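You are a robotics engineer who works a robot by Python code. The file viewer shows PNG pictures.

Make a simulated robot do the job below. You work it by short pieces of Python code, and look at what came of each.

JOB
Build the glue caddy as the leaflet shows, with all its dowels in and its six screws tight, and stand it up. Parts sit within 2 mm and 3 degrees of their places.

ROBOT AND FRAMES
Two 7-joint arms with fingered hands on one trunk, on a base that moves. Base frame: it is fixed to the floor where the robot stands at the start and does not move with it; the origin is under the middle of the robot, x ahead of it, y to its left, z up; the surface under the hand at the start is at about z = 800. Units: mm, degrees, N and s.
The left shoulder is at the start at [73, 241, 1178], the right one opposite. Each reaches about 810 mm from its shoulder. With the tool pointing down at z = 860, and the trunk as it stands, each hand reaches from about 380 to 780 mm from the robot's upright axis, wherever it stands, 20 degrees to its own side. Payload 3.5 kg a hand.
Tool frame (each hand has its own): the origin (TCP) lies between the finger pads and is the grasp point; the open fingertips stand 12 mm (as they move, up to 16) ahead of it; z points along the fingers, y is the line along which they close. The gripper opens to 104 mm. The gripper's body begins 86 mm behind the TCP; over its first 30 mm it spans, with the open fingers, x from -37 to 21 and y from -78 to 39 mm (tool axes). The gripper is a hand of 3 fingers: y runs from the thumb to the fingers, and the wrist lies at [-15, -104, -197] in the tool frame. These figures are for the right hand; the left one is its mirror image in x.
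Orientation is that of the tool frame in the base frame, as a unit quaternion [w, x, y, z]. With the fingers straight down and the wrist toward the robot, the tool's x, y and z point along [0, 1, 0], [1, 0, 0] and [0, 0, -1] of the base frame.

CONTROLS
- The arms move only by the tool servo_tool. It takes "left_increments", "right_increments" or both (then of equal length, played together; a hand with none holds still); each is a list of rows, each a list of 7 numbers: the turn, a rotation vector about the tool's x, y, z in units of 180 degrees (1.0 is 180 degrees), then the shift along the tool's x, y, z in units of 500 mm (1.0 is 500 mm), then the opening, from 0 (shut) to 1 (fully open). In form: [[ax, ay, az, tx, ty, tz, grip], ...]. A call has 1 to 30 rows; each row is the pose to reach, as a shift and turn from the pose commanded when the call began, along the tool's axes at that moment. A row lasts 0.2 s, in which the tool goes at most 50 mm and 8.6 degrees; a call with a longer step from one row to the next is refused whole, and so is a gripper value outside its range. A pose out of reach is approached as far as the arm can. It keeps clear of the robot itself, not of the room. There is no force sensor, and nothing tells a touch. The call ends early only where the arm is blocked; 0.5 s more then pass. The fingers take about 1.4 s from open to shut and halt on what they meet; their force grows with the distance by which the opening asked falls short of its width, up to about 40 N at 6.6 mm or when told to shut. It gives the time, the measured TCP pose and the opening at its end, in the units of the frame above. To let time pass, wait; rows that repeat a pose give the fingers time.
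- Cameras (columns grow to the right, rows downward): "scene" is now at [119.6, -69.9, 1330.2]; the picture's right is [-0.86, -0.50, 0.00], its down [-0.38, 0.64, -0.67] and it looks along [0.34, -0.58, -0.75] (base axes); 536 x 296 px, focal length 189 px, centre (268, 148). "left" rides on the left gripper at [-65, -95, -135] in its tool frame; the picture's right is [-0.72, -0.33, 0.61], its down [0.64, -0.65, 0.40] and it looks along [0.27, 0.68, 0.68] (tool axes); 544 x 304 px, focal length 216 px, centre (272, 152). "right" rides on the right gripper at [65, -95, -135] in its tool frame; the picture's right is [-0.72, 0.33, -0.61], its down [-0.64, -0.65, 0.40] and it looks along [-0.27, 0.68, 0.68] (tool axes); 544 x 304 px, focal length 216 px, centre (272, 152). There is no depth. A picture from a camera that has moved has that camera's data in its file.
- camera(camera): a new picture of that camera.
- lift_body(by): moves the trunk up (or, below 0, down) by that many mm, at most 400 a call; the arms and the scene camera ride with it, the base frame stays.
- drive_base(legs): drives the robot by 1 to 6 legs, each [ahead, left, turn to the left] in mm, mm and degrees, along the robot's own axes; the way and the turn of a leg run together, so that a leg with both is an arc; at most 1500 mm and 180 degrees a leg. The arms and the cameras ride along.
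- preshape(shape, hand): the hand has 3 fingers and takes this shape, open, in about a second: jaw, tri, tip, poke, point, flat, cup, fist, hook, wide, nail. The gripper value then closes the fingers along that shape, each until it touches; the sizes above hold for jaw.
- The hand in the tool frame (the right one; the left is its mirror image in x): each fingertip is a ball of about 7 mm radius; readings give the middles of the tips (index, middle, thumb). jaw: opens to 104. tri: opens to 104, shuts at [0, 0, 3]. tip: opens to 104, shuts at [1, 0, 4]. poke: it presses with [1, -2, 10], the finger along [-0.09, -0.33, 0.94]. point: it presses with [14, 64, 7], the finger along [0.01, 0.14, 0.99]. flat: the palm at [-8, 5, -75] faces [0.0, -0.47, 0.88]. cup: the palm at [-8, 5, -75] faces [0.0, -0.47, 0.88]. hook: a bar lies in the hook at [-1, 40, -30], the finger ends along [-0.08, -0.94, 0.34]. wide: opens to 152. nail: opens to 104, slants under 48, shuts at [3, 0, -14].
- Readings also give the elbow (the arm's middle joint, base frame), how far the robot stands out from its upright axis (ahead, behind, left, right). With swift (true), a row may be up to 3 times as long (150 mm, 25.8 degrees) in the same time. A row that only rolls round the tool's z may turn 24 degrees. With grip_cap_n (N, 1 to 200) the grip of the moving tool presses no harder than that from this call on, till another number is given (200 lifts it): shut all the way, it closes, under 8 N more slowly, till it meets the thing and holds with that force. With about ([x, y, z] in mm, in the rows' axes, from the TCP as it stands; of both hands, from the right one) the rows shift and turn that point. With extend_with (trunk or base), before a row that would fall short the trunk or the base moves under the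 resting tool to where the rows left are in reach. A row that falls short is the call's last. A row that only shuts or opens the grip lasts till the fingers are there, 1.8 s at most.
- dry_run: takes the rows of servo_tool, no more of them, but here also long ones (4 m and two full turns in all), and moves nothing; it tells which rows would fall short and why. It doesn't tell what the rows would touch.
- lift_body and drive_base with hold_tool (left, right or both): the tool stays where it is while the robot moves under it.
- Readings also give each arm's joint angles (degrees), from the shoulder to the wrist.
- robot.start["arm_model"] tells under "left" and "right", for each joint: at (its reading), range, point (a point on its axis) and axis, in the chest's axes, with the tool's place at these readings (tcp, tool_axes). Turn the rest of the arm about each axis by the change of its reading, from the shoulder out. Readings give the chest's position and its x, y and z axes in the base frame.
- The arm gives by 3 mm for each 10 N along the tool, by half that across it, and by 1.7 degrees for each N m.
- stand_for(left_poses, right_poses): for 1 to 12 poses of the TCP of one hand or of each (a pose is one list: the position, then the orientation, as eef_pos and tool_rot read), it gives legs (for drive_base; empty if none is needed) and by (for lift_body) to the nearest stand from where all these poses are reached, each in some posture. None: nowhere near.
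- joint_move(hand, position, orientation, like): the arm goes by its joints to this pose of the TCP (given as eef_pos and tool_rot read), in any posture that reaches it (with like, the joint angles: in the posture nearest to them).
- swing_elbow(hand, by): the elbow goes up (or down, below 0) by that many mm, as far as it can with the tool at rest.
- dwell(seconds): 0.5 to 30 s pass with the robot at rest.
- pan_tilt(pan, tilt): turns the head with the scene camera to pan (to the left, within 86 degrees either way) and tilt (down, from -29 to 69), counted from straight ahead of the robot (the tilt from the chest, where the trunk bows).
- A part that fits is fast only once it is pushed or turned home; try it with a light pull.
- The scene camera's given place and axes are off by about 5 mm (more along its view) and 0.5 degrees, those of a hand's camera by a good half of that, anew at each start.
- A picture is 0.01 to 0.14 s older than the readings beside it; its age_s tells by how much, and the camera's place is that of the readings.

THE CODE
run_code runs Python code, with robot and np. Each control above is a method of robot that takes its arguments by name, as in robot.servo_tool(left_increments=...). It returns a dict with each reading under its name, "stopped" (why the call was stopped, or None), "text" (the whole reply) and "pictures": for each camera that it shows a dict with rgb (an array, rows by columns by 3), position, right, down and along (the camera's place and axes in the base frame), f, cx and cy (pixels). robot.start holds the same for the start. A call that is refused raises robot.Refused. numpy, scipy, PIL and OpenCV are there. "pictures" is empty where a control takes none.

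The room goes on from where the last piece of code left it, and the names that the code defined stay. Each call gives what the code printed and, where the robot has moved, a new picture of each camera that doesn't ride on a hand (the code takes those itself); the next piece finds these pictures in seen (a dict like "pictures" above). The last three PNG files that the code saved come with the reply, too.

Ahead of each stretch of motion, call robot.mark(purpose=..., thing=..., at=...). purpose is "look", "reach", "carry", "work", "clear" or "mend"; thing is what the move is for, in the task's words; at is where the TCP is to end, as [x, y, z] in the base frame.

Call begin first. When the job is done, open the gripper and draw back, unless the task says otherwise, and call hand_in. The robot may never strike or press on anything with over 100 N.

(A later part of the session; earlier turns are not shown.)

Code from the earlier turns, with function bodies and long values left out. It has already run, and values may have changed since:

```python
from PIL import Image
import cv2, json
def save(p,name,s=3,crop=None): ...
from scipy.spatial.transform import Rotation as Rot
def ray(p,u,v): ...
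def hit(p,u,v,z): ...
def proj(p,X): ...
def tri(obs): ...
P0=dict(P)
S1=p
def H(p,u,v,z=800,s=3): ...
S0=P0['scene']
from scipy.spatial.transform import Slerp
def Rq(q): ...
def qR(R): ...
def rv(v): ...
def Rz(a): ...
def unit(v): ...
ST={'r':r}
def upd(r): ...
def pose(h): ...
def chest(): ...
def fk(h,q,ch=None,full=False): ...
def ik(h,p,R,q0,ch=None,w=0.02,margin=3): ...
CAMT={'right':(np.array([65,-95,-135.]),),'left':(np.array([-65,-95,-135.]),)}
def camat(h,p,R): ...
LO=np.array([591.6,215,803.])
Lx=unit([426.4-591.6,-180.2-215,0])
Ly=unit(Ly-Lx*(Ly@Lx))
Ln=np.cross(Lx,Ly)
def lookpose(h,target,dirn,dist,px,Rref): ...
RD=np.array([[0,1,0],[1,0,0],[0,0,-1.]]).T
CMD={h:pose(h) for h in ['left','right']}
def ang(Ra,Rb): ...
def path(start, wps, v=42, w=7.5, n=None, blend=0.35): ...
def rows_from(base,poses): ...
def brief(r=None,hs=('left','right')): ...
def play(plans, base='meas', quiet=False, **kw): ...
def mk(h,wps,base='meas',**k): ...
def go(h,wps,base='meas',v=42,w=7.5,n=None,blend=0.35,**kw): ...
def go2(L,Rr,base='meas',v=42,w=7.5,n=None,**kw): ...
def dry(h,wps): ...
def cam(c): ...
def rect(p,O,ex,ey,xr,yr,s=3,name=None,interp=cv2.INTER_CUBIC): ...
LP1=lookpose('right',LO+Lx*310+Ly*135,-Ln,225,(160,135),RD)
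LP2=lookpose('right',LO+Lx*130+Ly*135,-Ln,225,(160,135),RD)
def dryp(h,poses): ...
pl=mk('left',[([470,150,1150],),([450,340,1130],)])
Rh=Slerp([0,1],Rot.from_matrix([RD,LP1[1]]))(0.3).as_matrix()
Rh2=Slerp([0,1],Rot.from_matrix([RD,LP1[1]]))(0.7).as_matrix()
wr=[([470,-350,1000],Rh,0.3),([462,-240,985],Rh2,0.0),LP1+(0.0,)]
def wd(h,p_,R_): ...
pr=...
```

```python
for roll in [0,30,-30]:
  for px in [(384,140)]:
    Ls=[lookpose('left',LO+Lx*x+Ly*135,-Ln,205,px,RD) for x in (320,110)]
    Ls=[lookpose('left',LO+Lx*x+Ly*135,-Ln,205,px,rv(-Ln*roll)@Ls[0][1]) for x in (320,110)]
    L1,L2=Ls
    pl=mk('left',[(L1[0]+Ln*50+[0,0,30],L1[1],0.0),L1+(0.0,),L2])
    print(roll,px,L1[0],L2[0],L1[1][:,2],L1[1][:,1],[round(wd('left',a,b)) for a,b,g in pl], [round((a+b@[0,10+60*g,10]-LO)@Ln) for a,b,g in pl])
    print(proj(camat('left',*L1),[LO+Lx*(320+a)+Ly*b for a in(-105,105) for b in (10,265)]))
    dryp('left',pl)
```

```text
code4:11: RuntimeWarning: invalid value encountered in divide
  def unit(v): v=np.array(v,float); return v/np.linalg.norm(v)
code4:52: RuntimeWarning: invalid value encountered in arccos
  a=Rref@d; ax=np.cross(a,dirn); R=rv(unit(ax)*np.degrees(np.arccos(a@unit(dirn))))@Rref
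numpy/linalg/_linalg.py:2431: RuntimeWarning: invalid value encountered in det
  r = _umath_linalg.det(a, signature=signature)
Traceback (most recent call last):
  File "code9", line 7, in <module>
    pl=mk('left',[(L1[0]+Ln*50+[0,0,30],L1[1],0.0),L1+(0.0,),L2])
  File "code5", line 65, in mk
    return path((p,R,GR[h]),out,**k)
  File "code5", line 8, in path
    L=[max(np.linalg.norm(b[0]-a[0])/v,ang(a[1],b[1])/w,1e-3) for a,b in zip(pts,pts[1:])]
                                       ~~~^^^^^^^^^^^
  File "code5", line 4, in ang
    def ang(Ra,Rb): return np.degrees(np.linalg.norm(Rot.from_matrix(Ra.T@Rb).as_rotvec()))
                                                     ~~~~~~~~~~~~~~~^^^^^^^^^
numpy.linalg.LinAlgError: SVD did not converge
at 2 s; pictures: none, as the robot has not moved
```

```python
def align(a,b):
    a=unit(a);b=unit(b);c=np.cross(a,b);s=np.linalg.norm(c)
    return np.eye(3) if s<1e-9 else rv(c/s*np.degrees(np.arctan2(s,a@b)))
def lookpose(h,target,dirn,dist,px,Rref):
    o,A=CAMT[h]; d=unit(A@np.array([(px[0]-272)/216.1,(px[1]-152)/216.1,1]))
    R=align(Rref@d,dirn)@Rref
    return target-unit(dirn)*dist-R@o,R
for roll in [0,30,-30,-60]:
  for px in [(384,140)]:
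    Ls=[lookpose('left',LO+Lx*x+Ly*135,-Ln,205,px,RD) for x in (320,110)]
    Ls=[lookpose('left',LO+Lx*x+Ly*135,-Ln,205,px,rv(-Ln*roll)@Ls[0][1]) for x in (320,110)]
    L1,L2=Ls
    pl=mk('left',[(L1[0]+Ln*30+[0,0,30],L1[1],0.0),L1+(0.0,),L2])
    print(roll,px,L1[0],L2[0],L1[1][:,2],L1[1][:,1],[round(wd('left',a,b)) for a,b,g in pl], [round((a+b@[0,10+60*g,10]-LO)@Ln) for a,b,g in pl])
    print(proj(camat('left',*L1),[LO+Lx*(320+a)+Ly*b for a in(-105,105) for b in (10,265)]))
    dryp('left',pl)
```

```text
0 (384, 140) [515.48  -9.39 936.03] [596.47 184.36 936.03] [ 0.45 -0.25 -0.86] [ 0.88 -0.01  0.47] [398, 362, 333, 314, 313, 339, 341, 339, 342, 349, 361, 367] [106, 102, 96, 89, 76, 44, 37, 37, 37, 37, 37, 37]
[[324.2  298.79]
 [239.77  70.15]
 [676.6  275.13]
 [464.92 -89.22]]
every row is in reach
left fingertips at the last pose, as now bent (base frame): [[649.0, 178.0, 962.0], [652.0, 195.0, 958.0], [546.0, 185.0, 907.0]]
30 (384, 140) [532.52 -22.87 973.87] [613.51 170.88 973.87] [ 0.57 -0.02 -0.82] [ 0.74 -0.43  0.52] [407, 384, 362, 344, 330, 322, 342, 350, 346, 347, 353, 363, 370] [107, 103, 99, 95, 89, 82, 53, 37, 37, 37, 37, 37, 37]
[[428.91 338.01]
 [226.78 144.31]
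 [756.98 123.38]
 [338.16 -43.61]]
every row is in reach
left fingertips at the last pose, as now bent (base frame): [[656.0, 141.0, 1000.0], [664.0, 156.0, 1004.0], [572.0, 197.0, 942.0]]
-30 (384, 140) [491.08 -17.12 900.69] [572.08 176.63 900.69] [ 0.4  -0.49 -0.77] [0.9  0.38 0.23] [401, 368, 340, 319, 306, 304, 331, 341, 337, 338, 344, 354, 361] [107, 104, 100, 96, 90, 82, 52, 37, 37, 37, 37, 37, 37]
[[261.18 238.86]
 [288.23  -3.52]
 [523.21 339.54]
 [633.92 -68.87]]
every row is in reach
left fingertips at the last pose, as now bent (base frame): [[627.0, 193.0, 915.0], [625.0, 206.0, 905.0], [520.0, 155.0, 886.0]]
-60 (384, 140) [465.86 -43.98 877.33] [546.85 149.77 877.33] [ 0.43 -0.68 -0.6 ] [ 0.78  0.61 -0.14] [408, 387, 366, 347, 331, 318, 310, 305, 306, 317, 346, 345, 339, 337, 340, 348, 353] [108, 107, 105, 103, 100, 97, 94, 90, 85, 75, 44, 37, 37, 37, 37, 37, 37]
[[232.31 170.5 ]
 [382.79 -66.73]
 [389.2  328.64]
 [761.88  57.26]]
every row is in reach
left fingertips at the last pose, as now bent (base frame): [[597.0, 182.0, 873.0], [590.0, 189.0, 858.0], [502.0, 113.0, 884.0]]
at 2 s; pictures: scene
```

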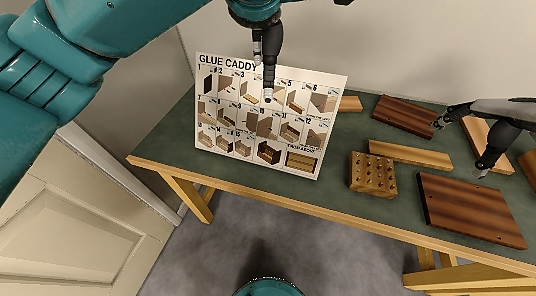

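```python
R1=lookpose('left',LO+Lx*320+Ly*135,-Ln,205,(365,150),RD)[1]
Ls=[lookpose('left',LO+Lx*x+Ly*140,-Ln,220,(365,150),R1) for x in (320,200,85)]
robot.mark(purpose='look',thing='leaflet',at=Ls[2][0].tolist())
LV=[]
go('left',[(Ls[0][0]+Ln*30+[0,0,30],Ls[0][1],0.0),Ls[0]+(0.0,)])
LV.append(cam('left'))
go('left',[Ls[1]]); LV.append(cam('left'))
go('left',[Ls[2]]); LV.append(cam('left'))
for i,x in enumerate((320,200,85)):
    rect(LV[i],LO,Lx,Ly,(x-130,x+130),(0,280),4,f'l{i}.png')
```

```text
left p [507.7 -18.2 946.6] z [ 0.43 -0.31 -0.85] y [ 0.88 -0.07  0.47] open 31.6 cmd-meas [-0.3  -1.63  0.96] 0.38 q [79.4, 25.0, -94.9, 121.1, 1.8, -79.0, 102.3]
t 3.5 stopped None
left p [554.2  91.7 948.4] z [ 0.43 -0.3  -0.85] y [ 0.88 -0.07  0.47] open 0.0 cmd-meas [-1.53 -2.15  0.14] 0.28 q [81.9, 45.3, -94.6, 121.5, 3.9, -59.6, 100.0]
t 5.0 stopped None
left p [594.8 197.  950.6] z [ 0.44 -0.3  -0.85] y [ 0.88 -0.07  0.47] open 0.0 cmd-meas [ 1.42 -2.04 -2.87] 0.14 q [84.1, 59.1, -94.9, 112.9, 7.4, -37.4, 95.7]
t 6.4 stopped None
at 6 s; pictures: scene, l0.png, l1.png, l2.png
```

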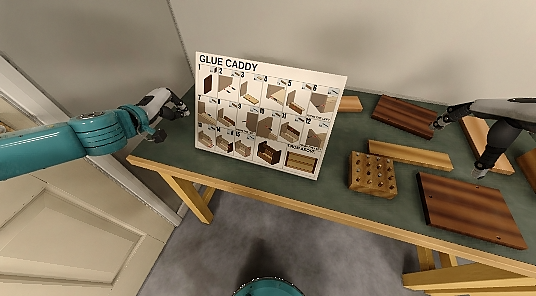

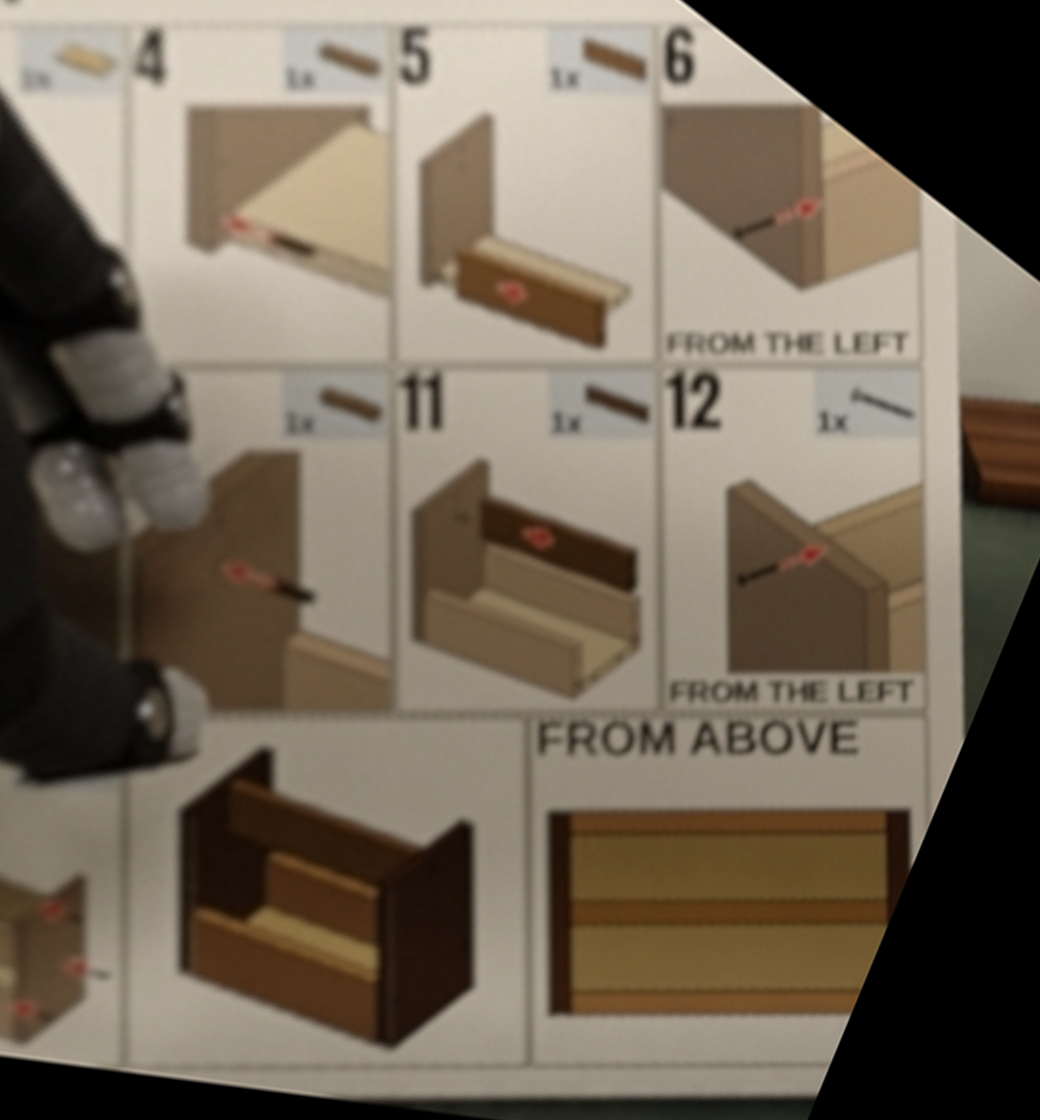

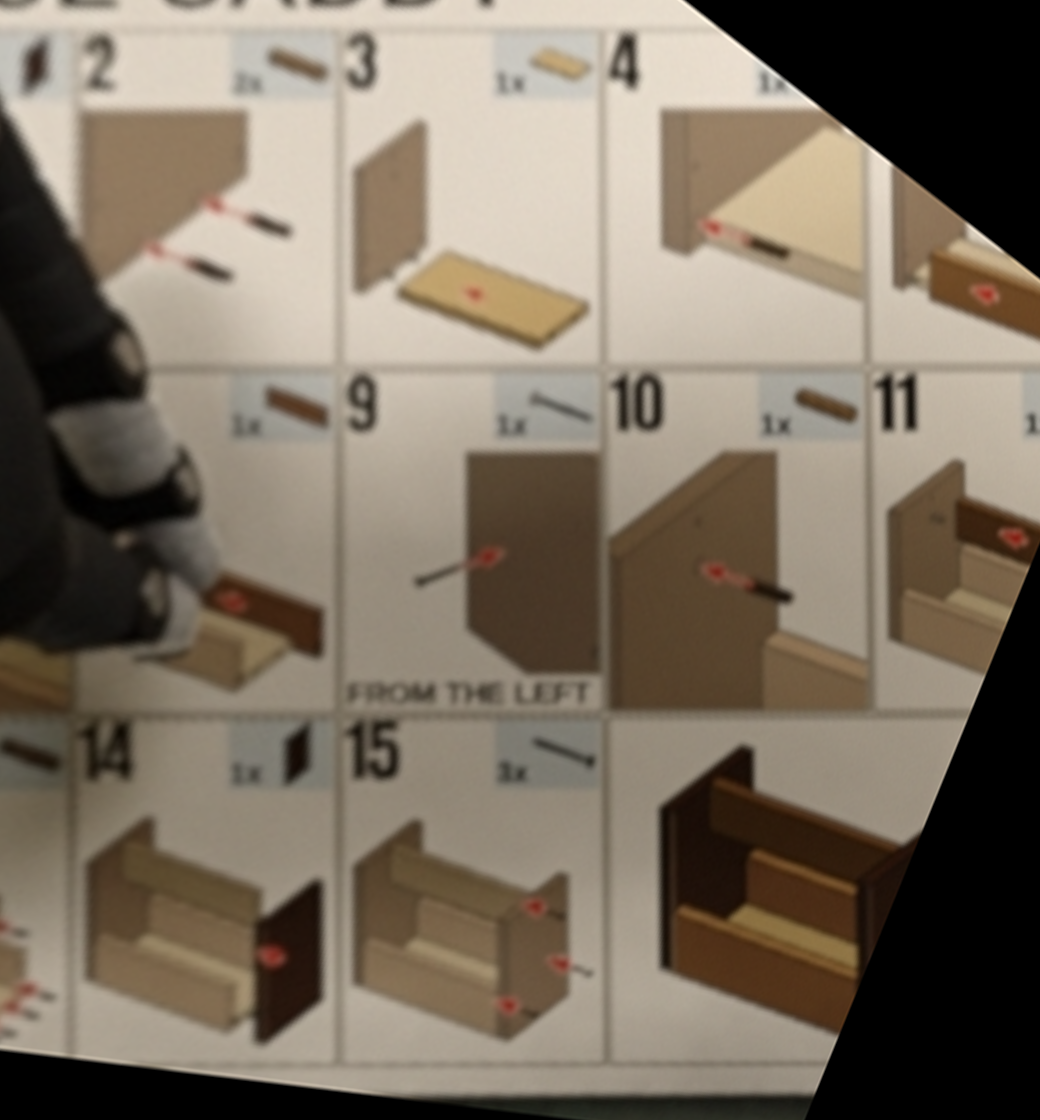

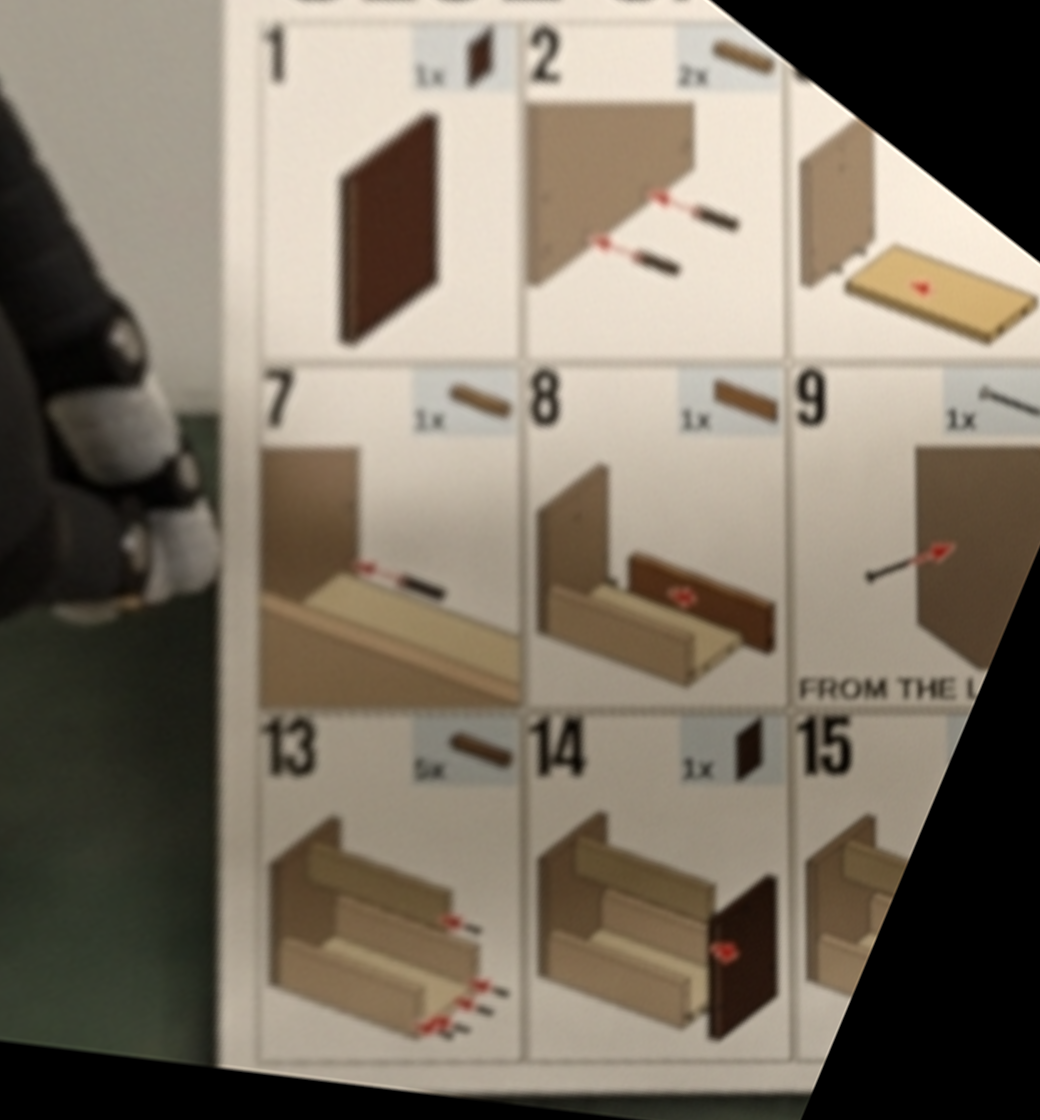

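```python
import time
TH=-21.6
RT=Rz(TH)
def T(p): return RT.T@np.array(p,float)     # base -> table axes (u ahead, v left)
def B(p): return RT@np.array(p,float)
def HT(p,u,v,z=800,s=3): return np.round(T(hit(p,(u+.5)/s-.5,(v+.5)/s-.5,z)),1)
print('toolblock',HT(S0,962,332),HT(S0,875,275),HT(S0,990,315),'top',HT(S0,967,295,860),HT(S0,877,238,860),HT(S0,998,280,860),'yellow',HT(S0,957,270,860),'red',HT(S0,917,248,860))
R0=P0['right']
print('floor',HT(R0,607,90),HT(R0,710,93),'rail2',HT(R0,617,150),HT(R0,825,362),HT(R0,862,318,818),HT(R0,672,110,818))
print('leafbase',HT(R0,243,338),HT(R0,576,276))
print('rail3',HT(S0,848,327),HT(S0,886,310),HT(R0,1080,648,818),HT(R0,1125,715,818),HT(R0,987,860,818))
print(T(pose('left')[0]),T(pose('right')[0]))
S2=cam('scene')
def ortho(p,z,ur,vr,s=1.5,name=None,grid=50):
    im=rect(p,B([0,0,z]),B([0,-1,0]),B([1,0,0]),(-vr[1],-vr[0]),ur,s).copy()
    if grid:
        for u in np.arange(np.ceil(ur[0]/grid)*grid,ur[1],grid):
            y=int(round((ur[1]-u)*s)); cv2.line(im,(0,y),(12,y),(0,255,255),1); cv2.putText(im,str(int(u)),(14,y+4),0,0.4,(0,255,255),1)
        for v in np.arange(np.ceil(vr[0]/grid)*grid,vr[1],grid):
            x=int(round((vr[1]-v)*s)); cv2.line(im,(x,0),(x,12),(0,255,255),1); cv2.putText(im,str(int(v)),(x-14,24),0,0.4,(0,255,255),1)
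        for u in np.arange(np.ceil(ur[0]/grid)*grid,ur[1],grid):
            for v in np.arange(np.ceil(vr[0]/grid)*grid,vr[1],grid):
                cv2.circle(im,(int(round((vr[1]-v)*s)),int(round((ur[1]-u)*s))),1,(0,255,255),-1)
    if name: Image.fromarray(im).save(name)
    return im
ortho(S2,818,(330,1050),(-850,100),1.6,'a.png');
ortho(R0,818,(330,1050),(-750,200),1.6,'b.png');
ortho(S0,818,(330,1050),(-1150,-200),1.6,'c.png');
```

```text
toolblock [ 542.5 -643.8  800. ] [ 741.2 -648.   800. ] [ 544.6 -711.7  800. ] top [ 551.1 -645.9  860. ] [ 752.8 -655.7  860. ] [ 548.8 -712.8  860. ] yellow [ 605.5 -685.4  860. ] red [ 689.5 -684.4  860. ]
floor [793.  155.4 800. ] [925. 159. 800.] rail2 [761.9  94.3 800. ] [ 840.8 -140.3  800. ] [ 904.7 -120.1  818. ] [831.4 119.4 818. ]
leafbase [462.   -7.7 800. ] [654.3  -9.3 800. ]
rail3 [ 659.3 -515.5  800. ] [ 655.5 -592.3  800. ] [ 908.3 -505.3  818. ] [ 910.2 -584.7  818. ] [ 661.9 -508.8  818. ]
[480.51 402.13 950.6 ] [ 479.42 -236.74 1028.4 ]
at 8 s; pictures: a.png, b.png, c.png
```

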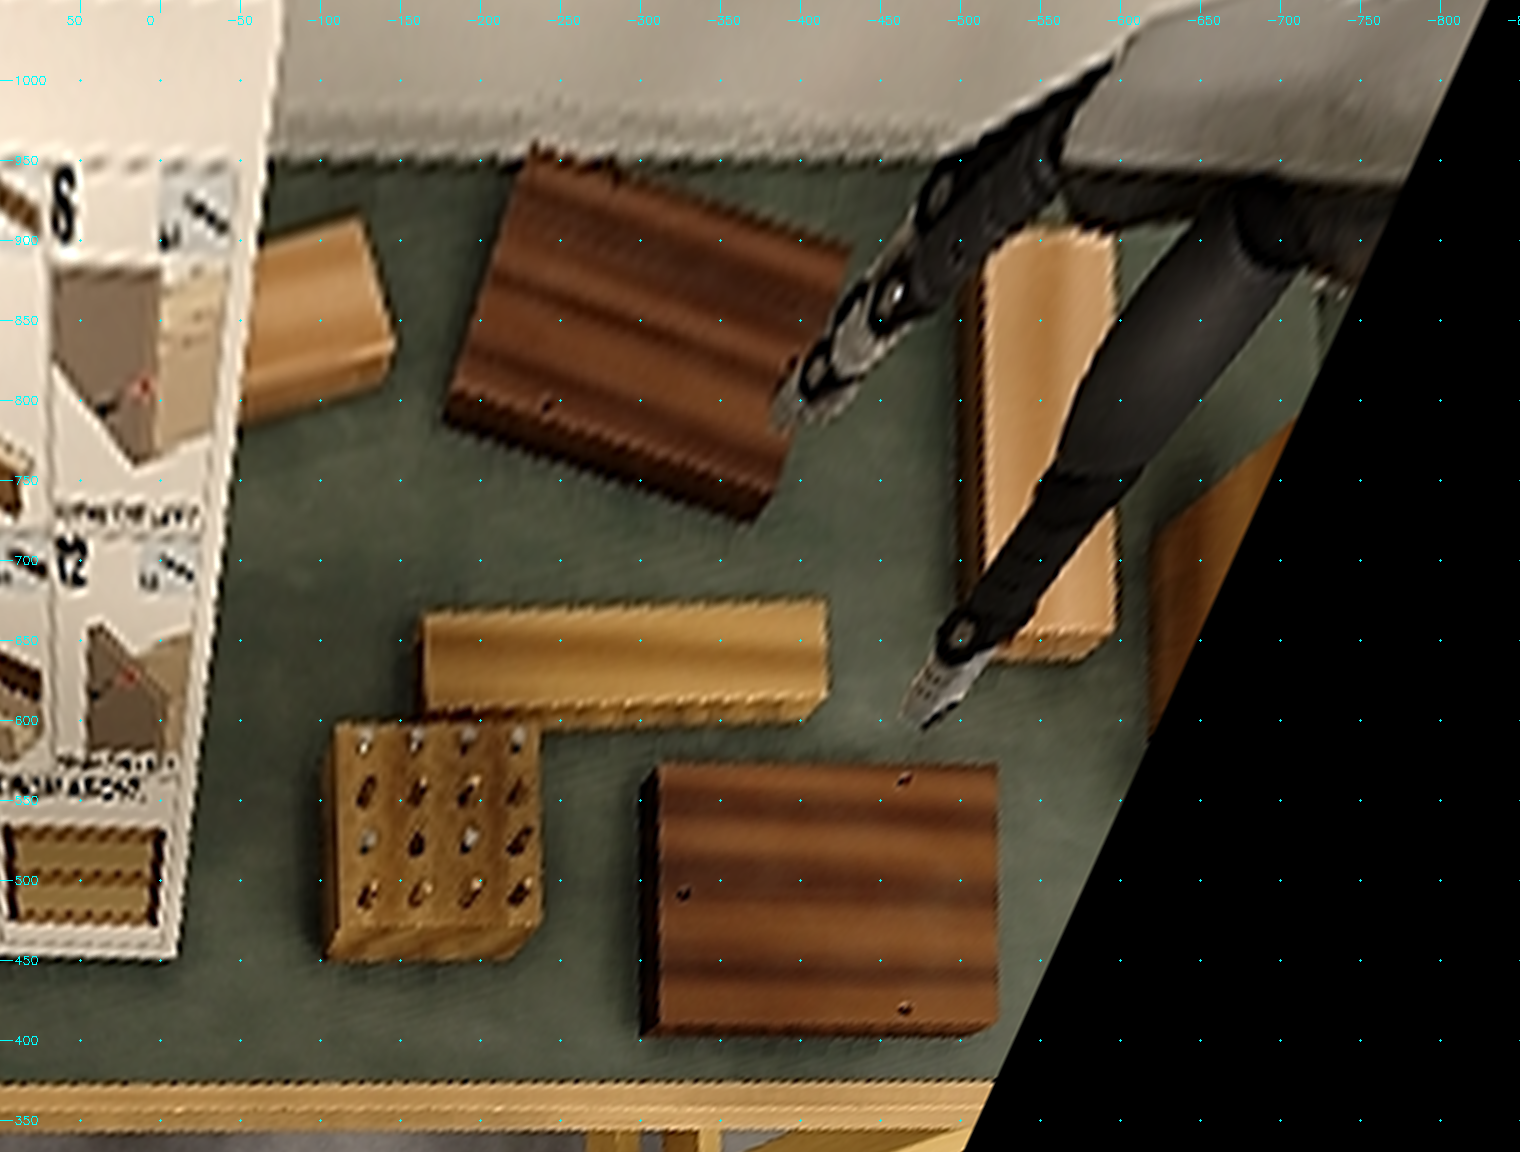

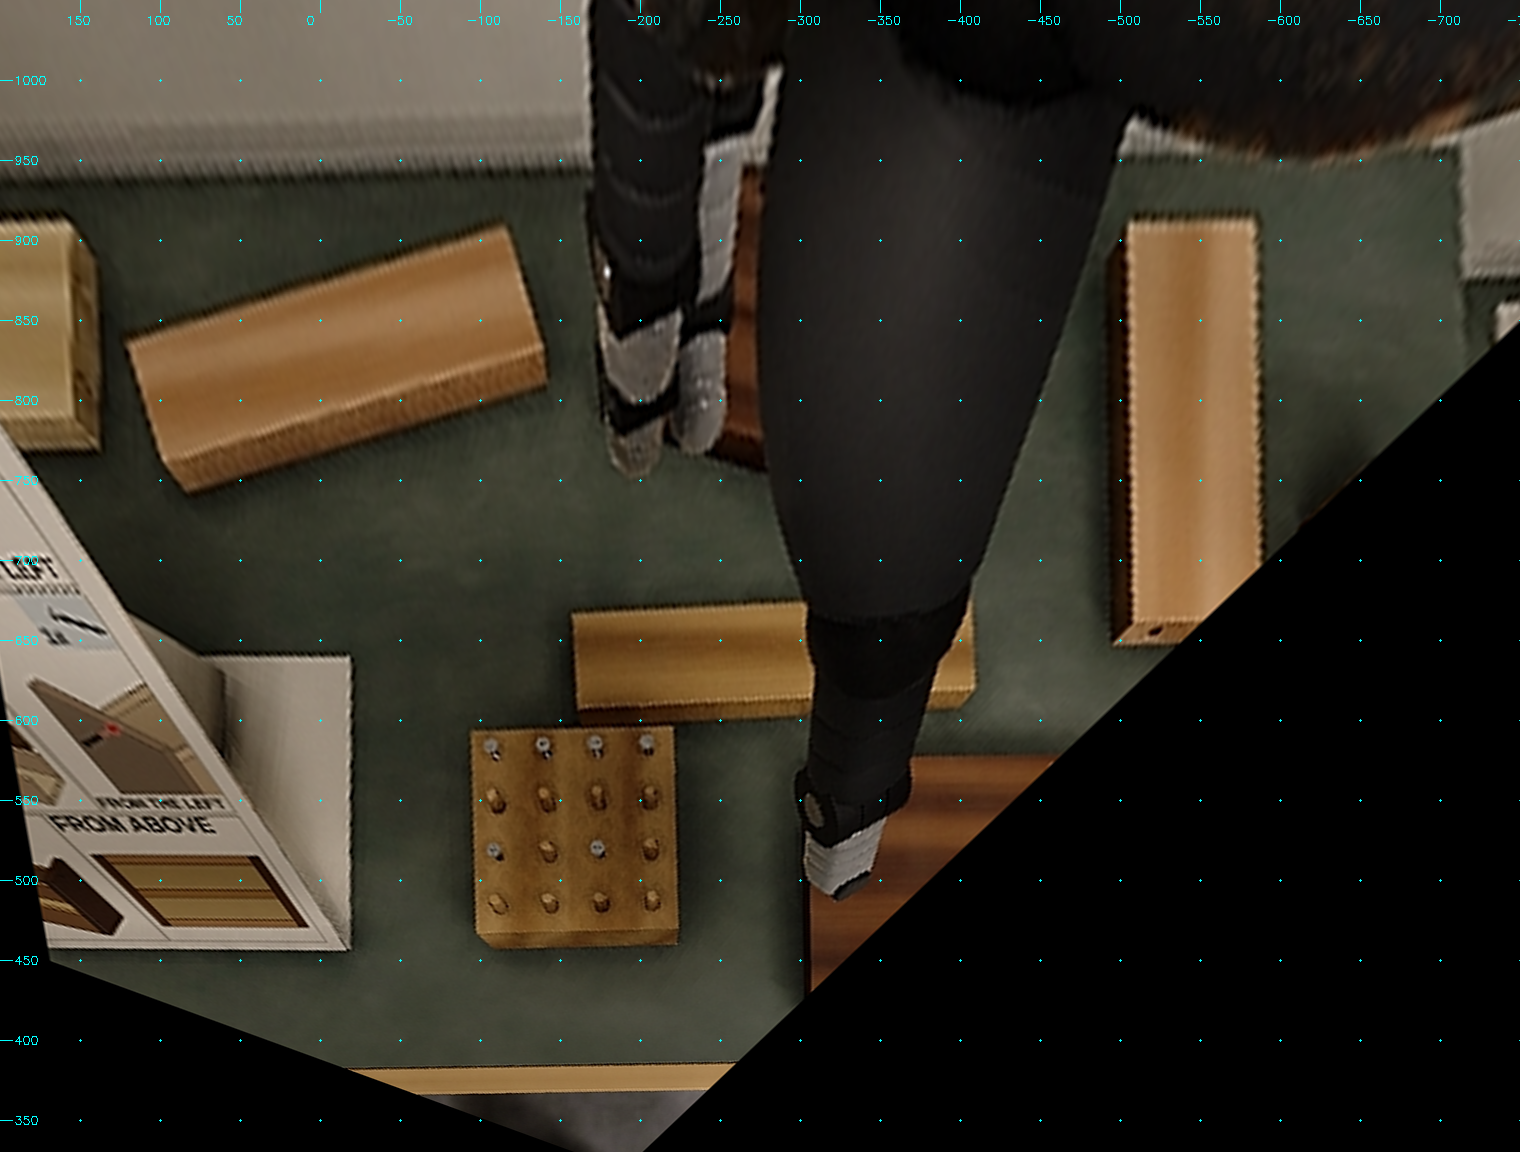

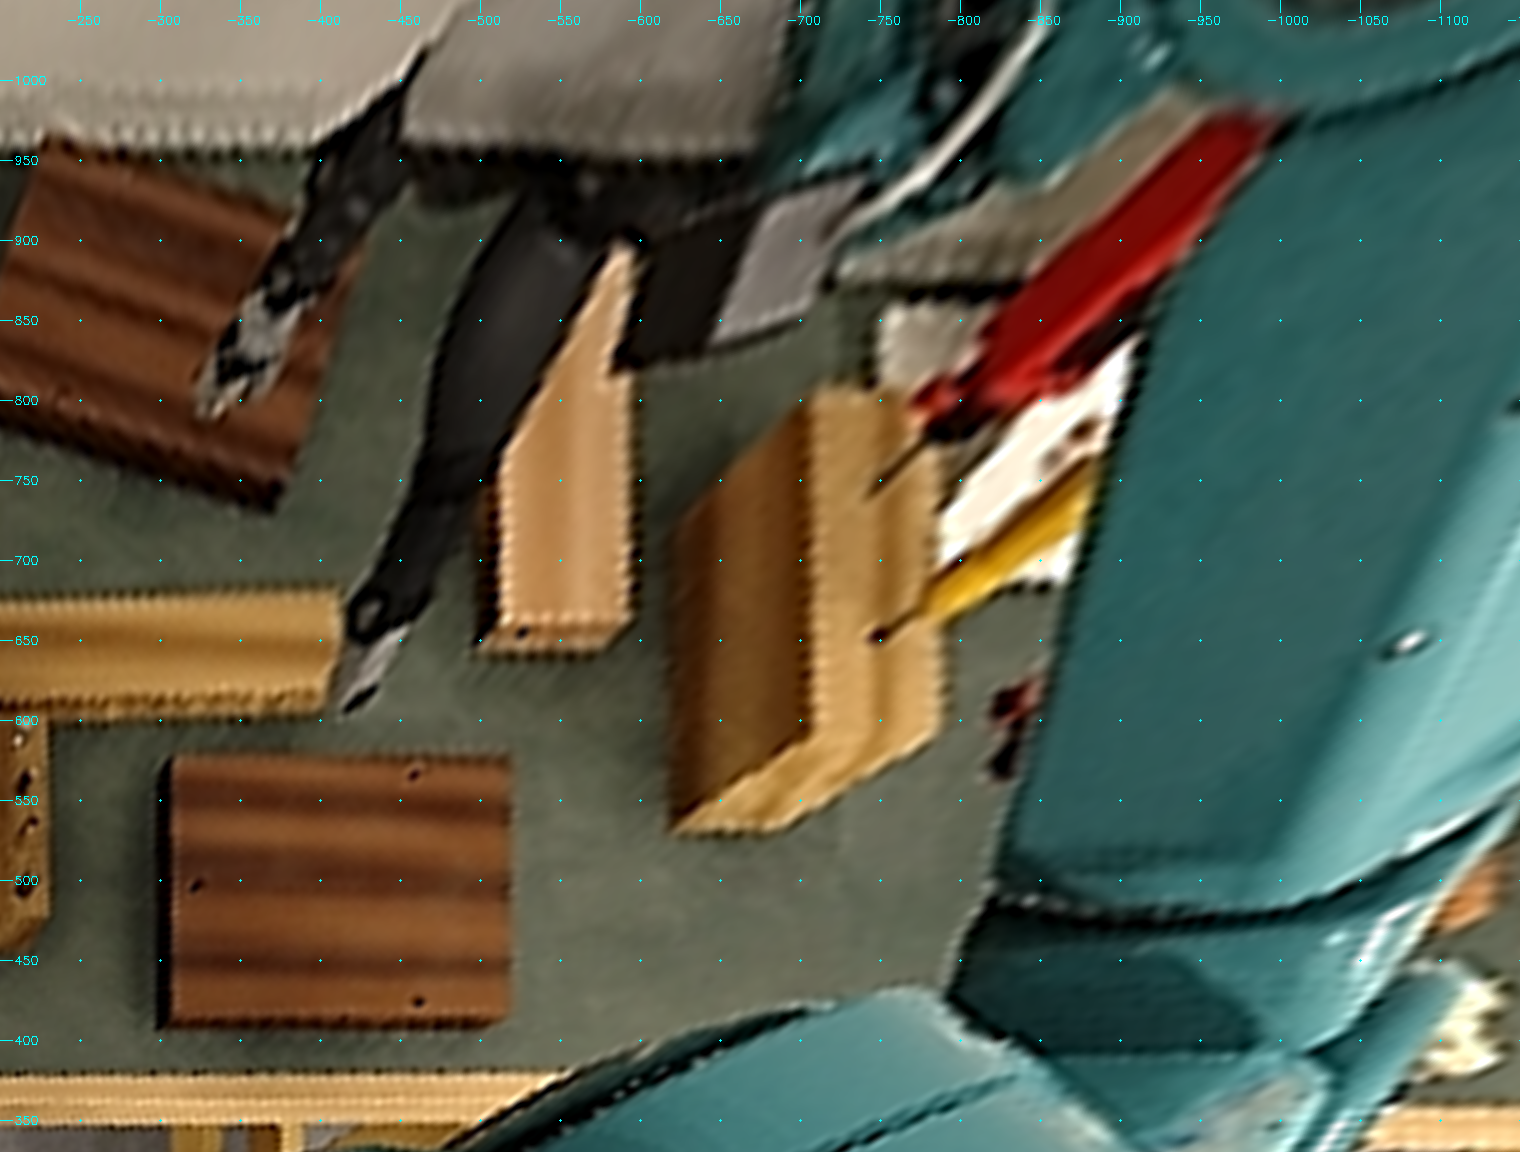

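```python
robot.mark(purpose='reach',thing='end panel',at=B([450,-130,1100]).tolist())
go('left',[([500,260,1040],None,0.4),([450,270,1100],RD,1.0)])
def base():
    x,y,h=ST['r']['robot x, y, heading']; return np.array([x,y,0.]),h
def drive_to(u,v,hd=TH,**kw):
    b,h=base(); d=Rz(h).T@(B([u,v,0])-b)
    r=upd(robot.drive_base(legs=[[float(d[0]),float(d[1]),float(hd-h)]],**kw))
    for k in CMD: CMD[k]=pose(k)
    b,h=base(); print('base T',T(b),h,'stopped',r['stopped'])
    return r
r=drive_to(0,-400)
r=upd(robot.pan_tilt(pan=0,tilt=40))
print(r['text'])
S3=cam('scene');R3=cam('right');L3=cam('left')
save(S3,'a.png');save(R3,'b.png');save(L3,'c.png')
```

```text
left p [ 453.2  269.3 1097.7] z [-0. -0. -1.] y [ 1.  0. -0.] open 74.8 cmd-meas [-1.88 -1.18 -0.74] 0.18 q [116.7, 69.1, -85.4, 129.0, 76.9, -84.2, 60.6]
t 10.9 stopped None
base T [ -70.25 -380.8     0.  ] -21.7 stopped None
t: 14.9
left_eef_pos: [314.0, -243.8, 1098.0]
left_tool_rot: [0.001, 0.827, 0.562, -0.003]
left_opening: 98.0
left_shape: jaw
left_fingertips: [[-6.0, 56.7, 3.7], [10.2, 59.5, 4.9], [-0.2, -58.5, 1.9]]
left_joint angles: [116.7, 69.0, -85.4, 128.9, 76.8, -84.2, 60.6]
left_elbow: [166.7, 76.1, 1225.0]
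right_eef_pos: [-21.5, -827.6, 1028.7]
right_tool_rot: [0.001, 0.828, 0.561, -0.001]
right_opening: 103.4
right_shape: jaw
right_fingertips: [[6.2, 57.8, 2.7], [-10.3, 58.9, 3.9], [-0.3, -59.4, 2.4]]
right_joint angles: [-9.7, 63.2, 46.1, 139.8, 71.3, -93.9, 28.2]
right_elbow: [-350.1, -826.5, 1062.5]
trunk travel left (down, up): [-278.0, 476.0]
robot x, y, heading: [-205.7, -328.5, -21.7]
stands out: [529.0, 240.0, 576.0, 592.0]
chest position: [-159.4, -346.4, 1183.6]
chest axes: [[0.9188, -0.3667, -0.1458], [0.3707, 0.9288, 0.0], [0.1354, -0.0541, 0.9893]]
head pan, tilt: [0.0, 40.0]
at 15 s; pictures: scene, a.png, b.png, c.png
```

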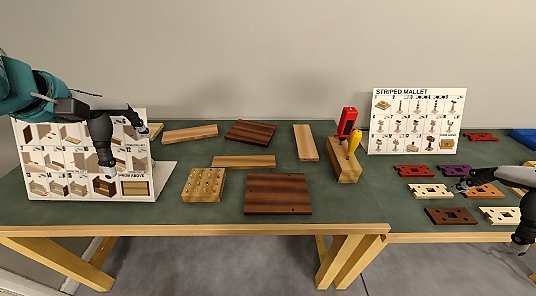

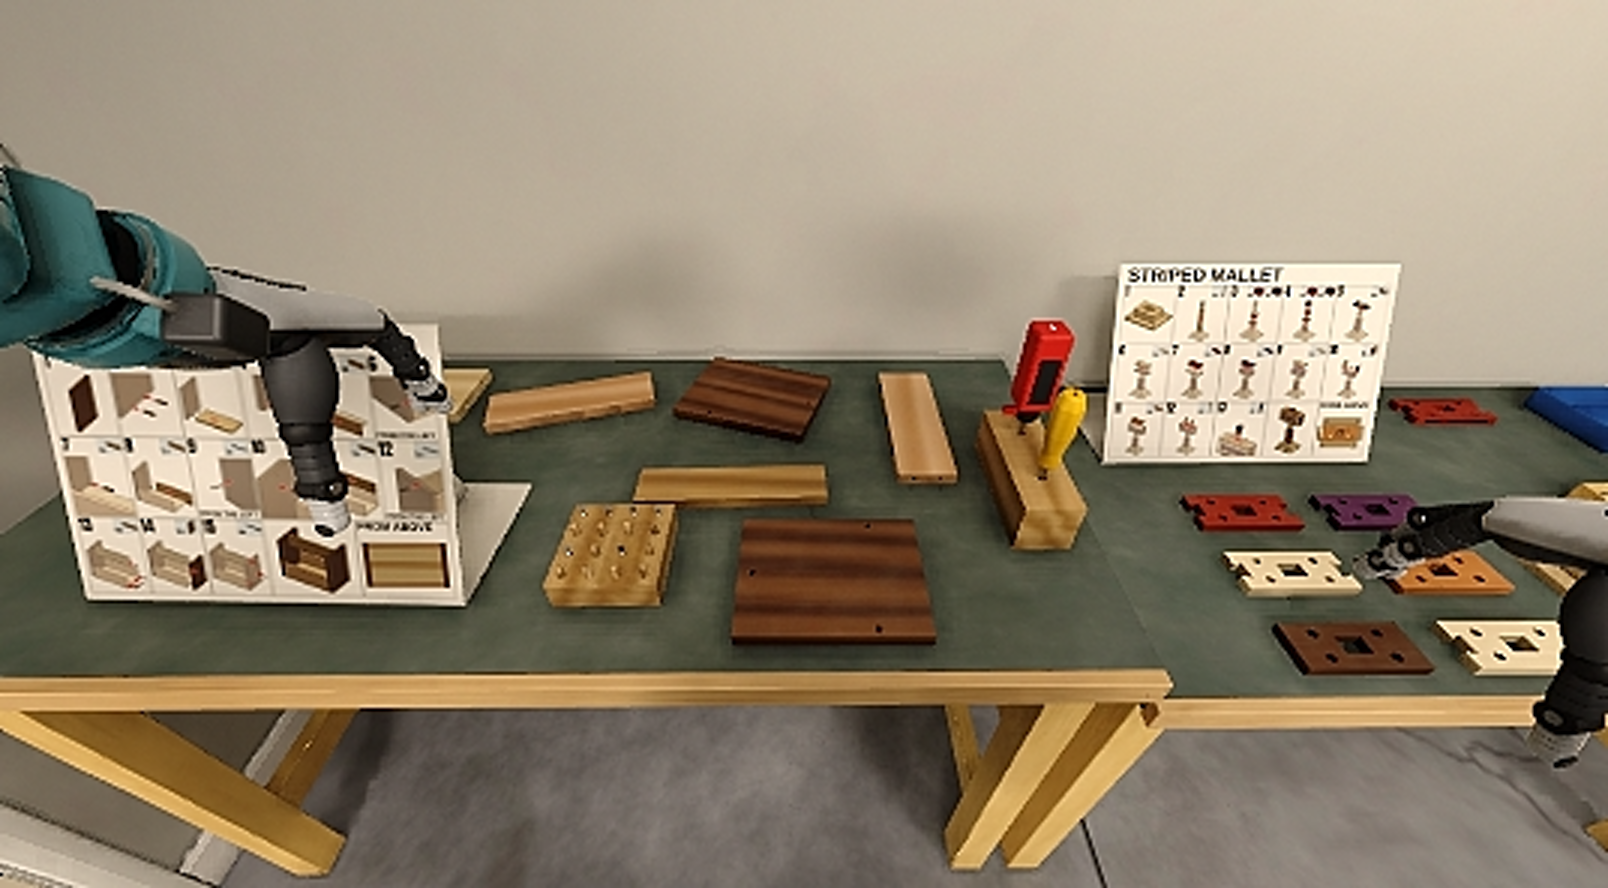

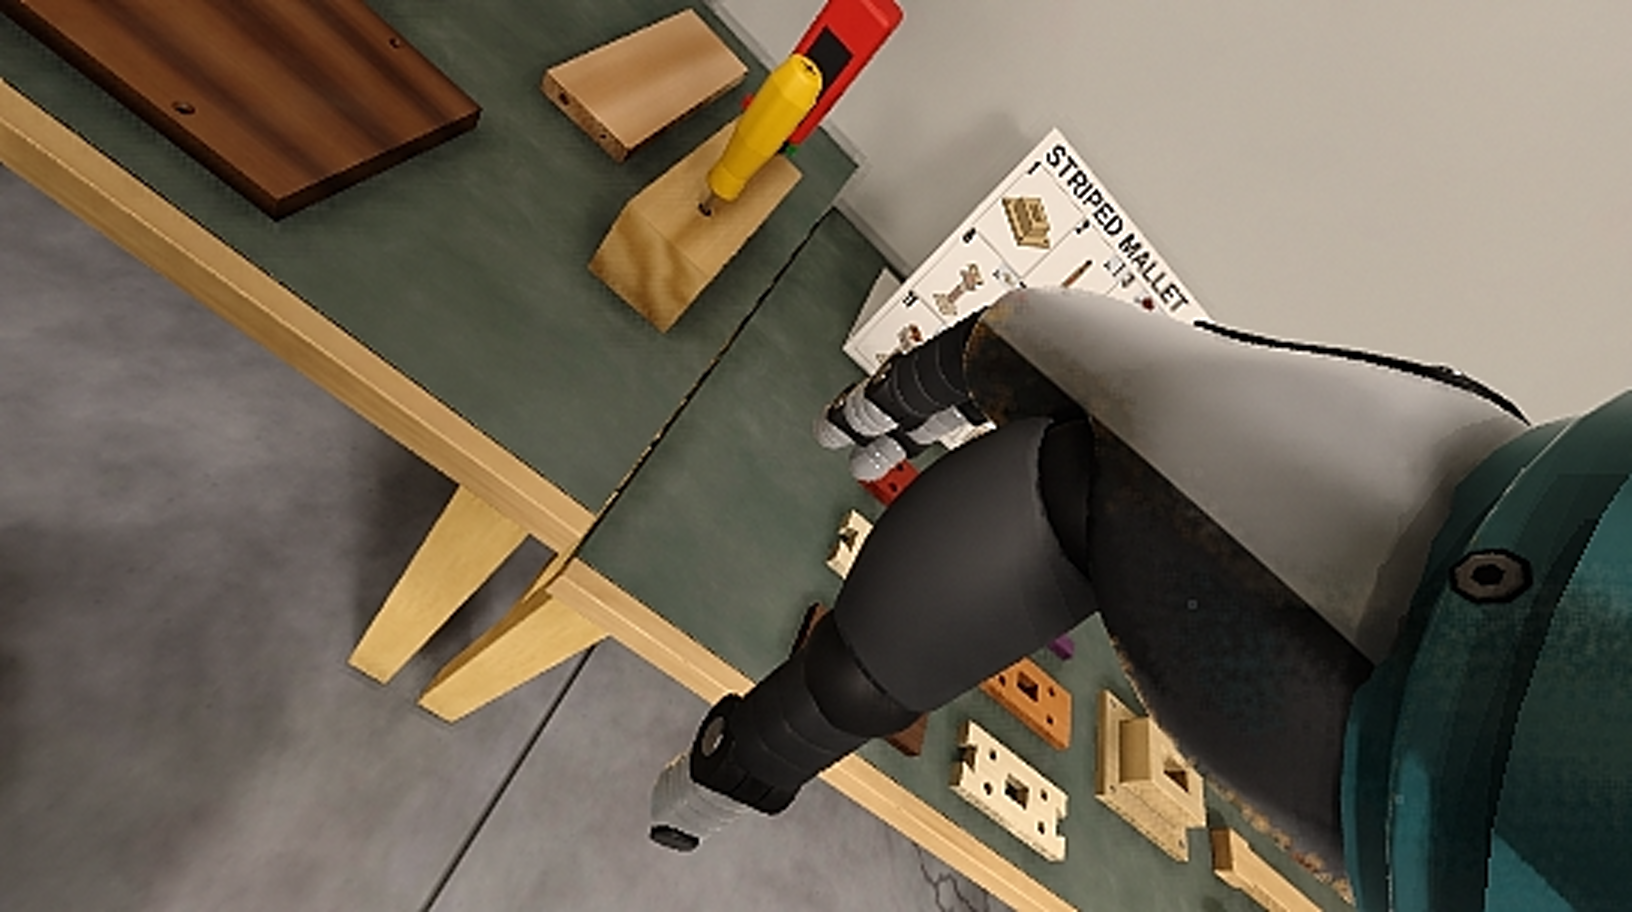

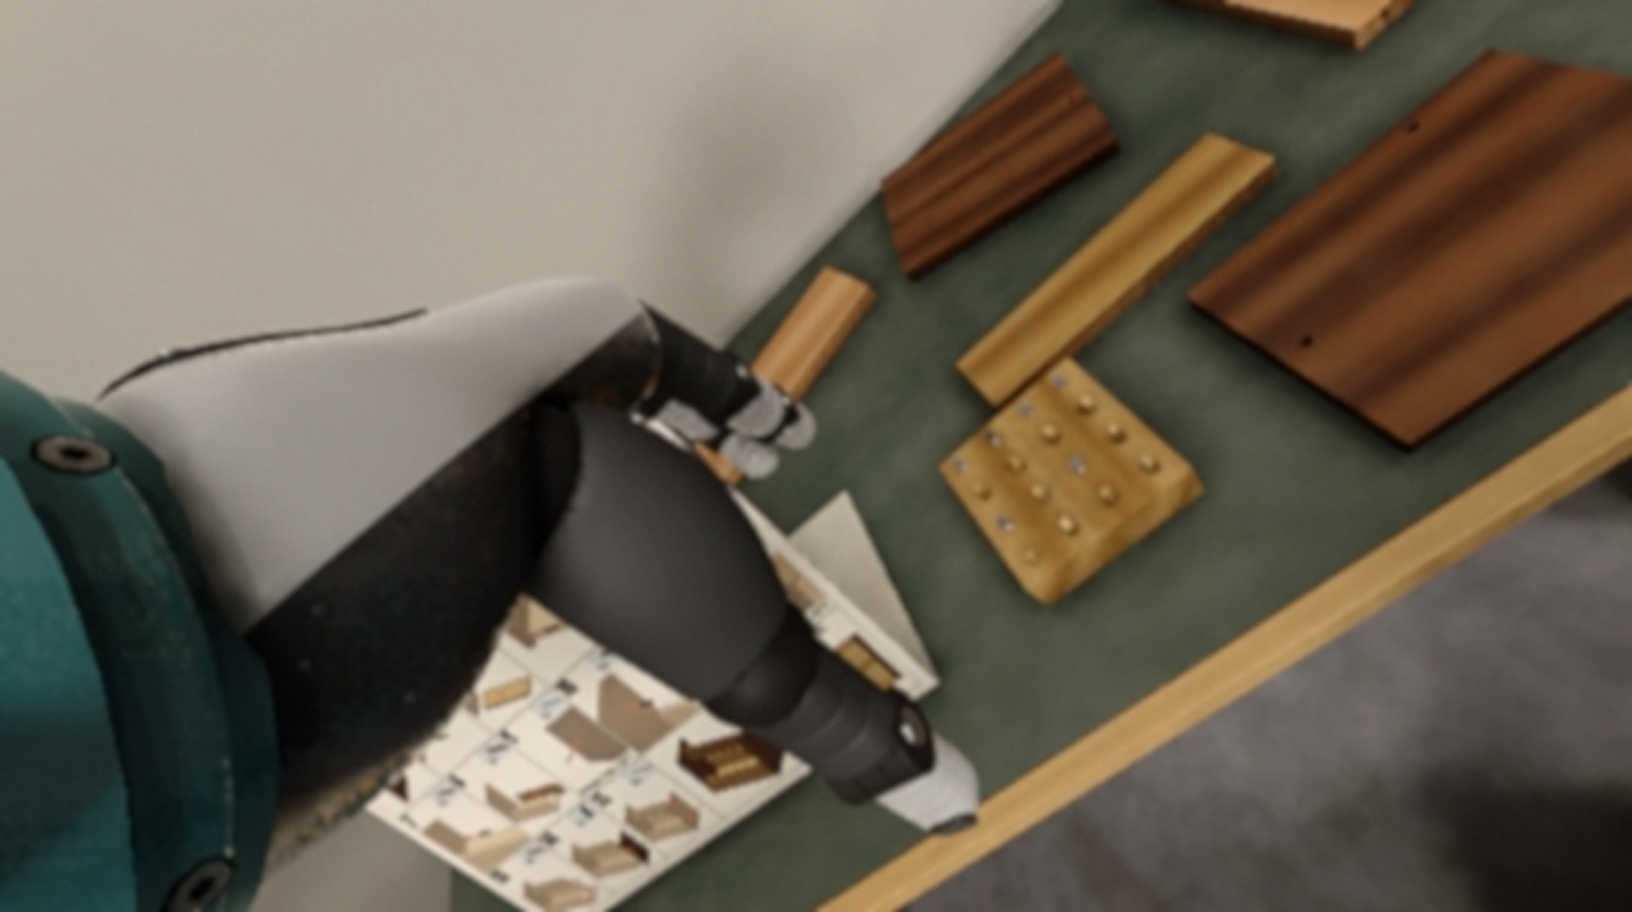

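```python
save(S3,'a.png',14,(320,100,385,190))
save(R3,'b.png',10,(190,0,310,115))
save(R0,'c.png',10,(110,125,240,240))
print(tri([(S3,1043/3,478/3),(R3,706/3,210/3),(S0,957/3,270/3)]))
for n,o in dict(yb=[(S3,1043,478),(R3,706,210),(S0,957,270)],yt=[(S3,1076,394),(R3,807,66)],rb=[(S3,1021,433),(S0,917,248)],
   blkFL=[(S3,1014,549),(R3,589,266),(S0,962,332)],blkFR=[(S3,1072,549),(R3,666,333)],blkTR=[(S3,1086,514),(R3,700,272)],
   Afr=[(S3,934,636),(R3,276,203),(S0,973,405),(S1,1583,742)],Abr=[(S3,914,519),(R3,480,108),(S0,890,346),(S1,1497,568),(L3,1493,50)],
   Abl=[(S3,743,519),(L3,1190,298),(S1,1262,517),(S0,771,406)],Afl=[(S3,732,636),(L3,1409,444),(S1,1292,665)]).items():
    X,e=tri([(p,(u+.5)/3-.5,(v+.5)/3-.5) for p,u,v in o]); print(n,T(X),e)
```

```text
(array([ 303.48, -840.62,  872.96]), [array([-0.6, -0.4]), array([-0.7,  1.2]), array([ 0.2, -0.4])])
yb [ 592.78 -668.99  873.37] [array([-0.6, -0.4]), array([-0.3,  0.9]), array([ 0.3, -0.2])]
yt [ 581.3  -666.75 1002.87] [array([-0.1,  0.1]), array([ 0.3, -0.2])]
rb [ 678.19 -669.94  871.34] [array([-0. ,  0.3]), array([-0.1, -0.3])]
blkFL [ 536.76 -634.67  808.82] [array([-0.1, -0.4]), array([-0.8,  0.8]), array([ 0. , -0.2])]
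blkFR [ 533.7  -703.2   813.12] [array([ 0.1, -0.6]), array([-0.8,  0.6])]
blkTR [ 525.52 -694.79  883.25] [array([ 0.1, -0.7]), array([-1. ,  0.7])]
Afr [ 414.19 -517.3   818.99] [array([ 0.7, -0.5]), array([-1. , -0.8]), array([0.7, 0.1]), array([-2.3, -0.8])]
Abr [ 571.1  -516.93  822.13] [array([-0.2,  0.1]), array([0.4, 0.1]), array([ 0.1, -0.9]), array([-0.7, -0.7]), array([1.8, 1.8])]
Abl [ 566.06 -306.89  828.88] [array([0.1, 0. ]), array([0.3, 1.4]), array([-0.4, -1.2]), array([ 0.7, -0.1])]
Afl [ 413.89 -309.1   822.59] [array([ 0.7, -0.9]), array([0.9, 2.9]), array([ 0.1, -0.6])]
at 15 s; pictures: a.png, b.png, c.png
```

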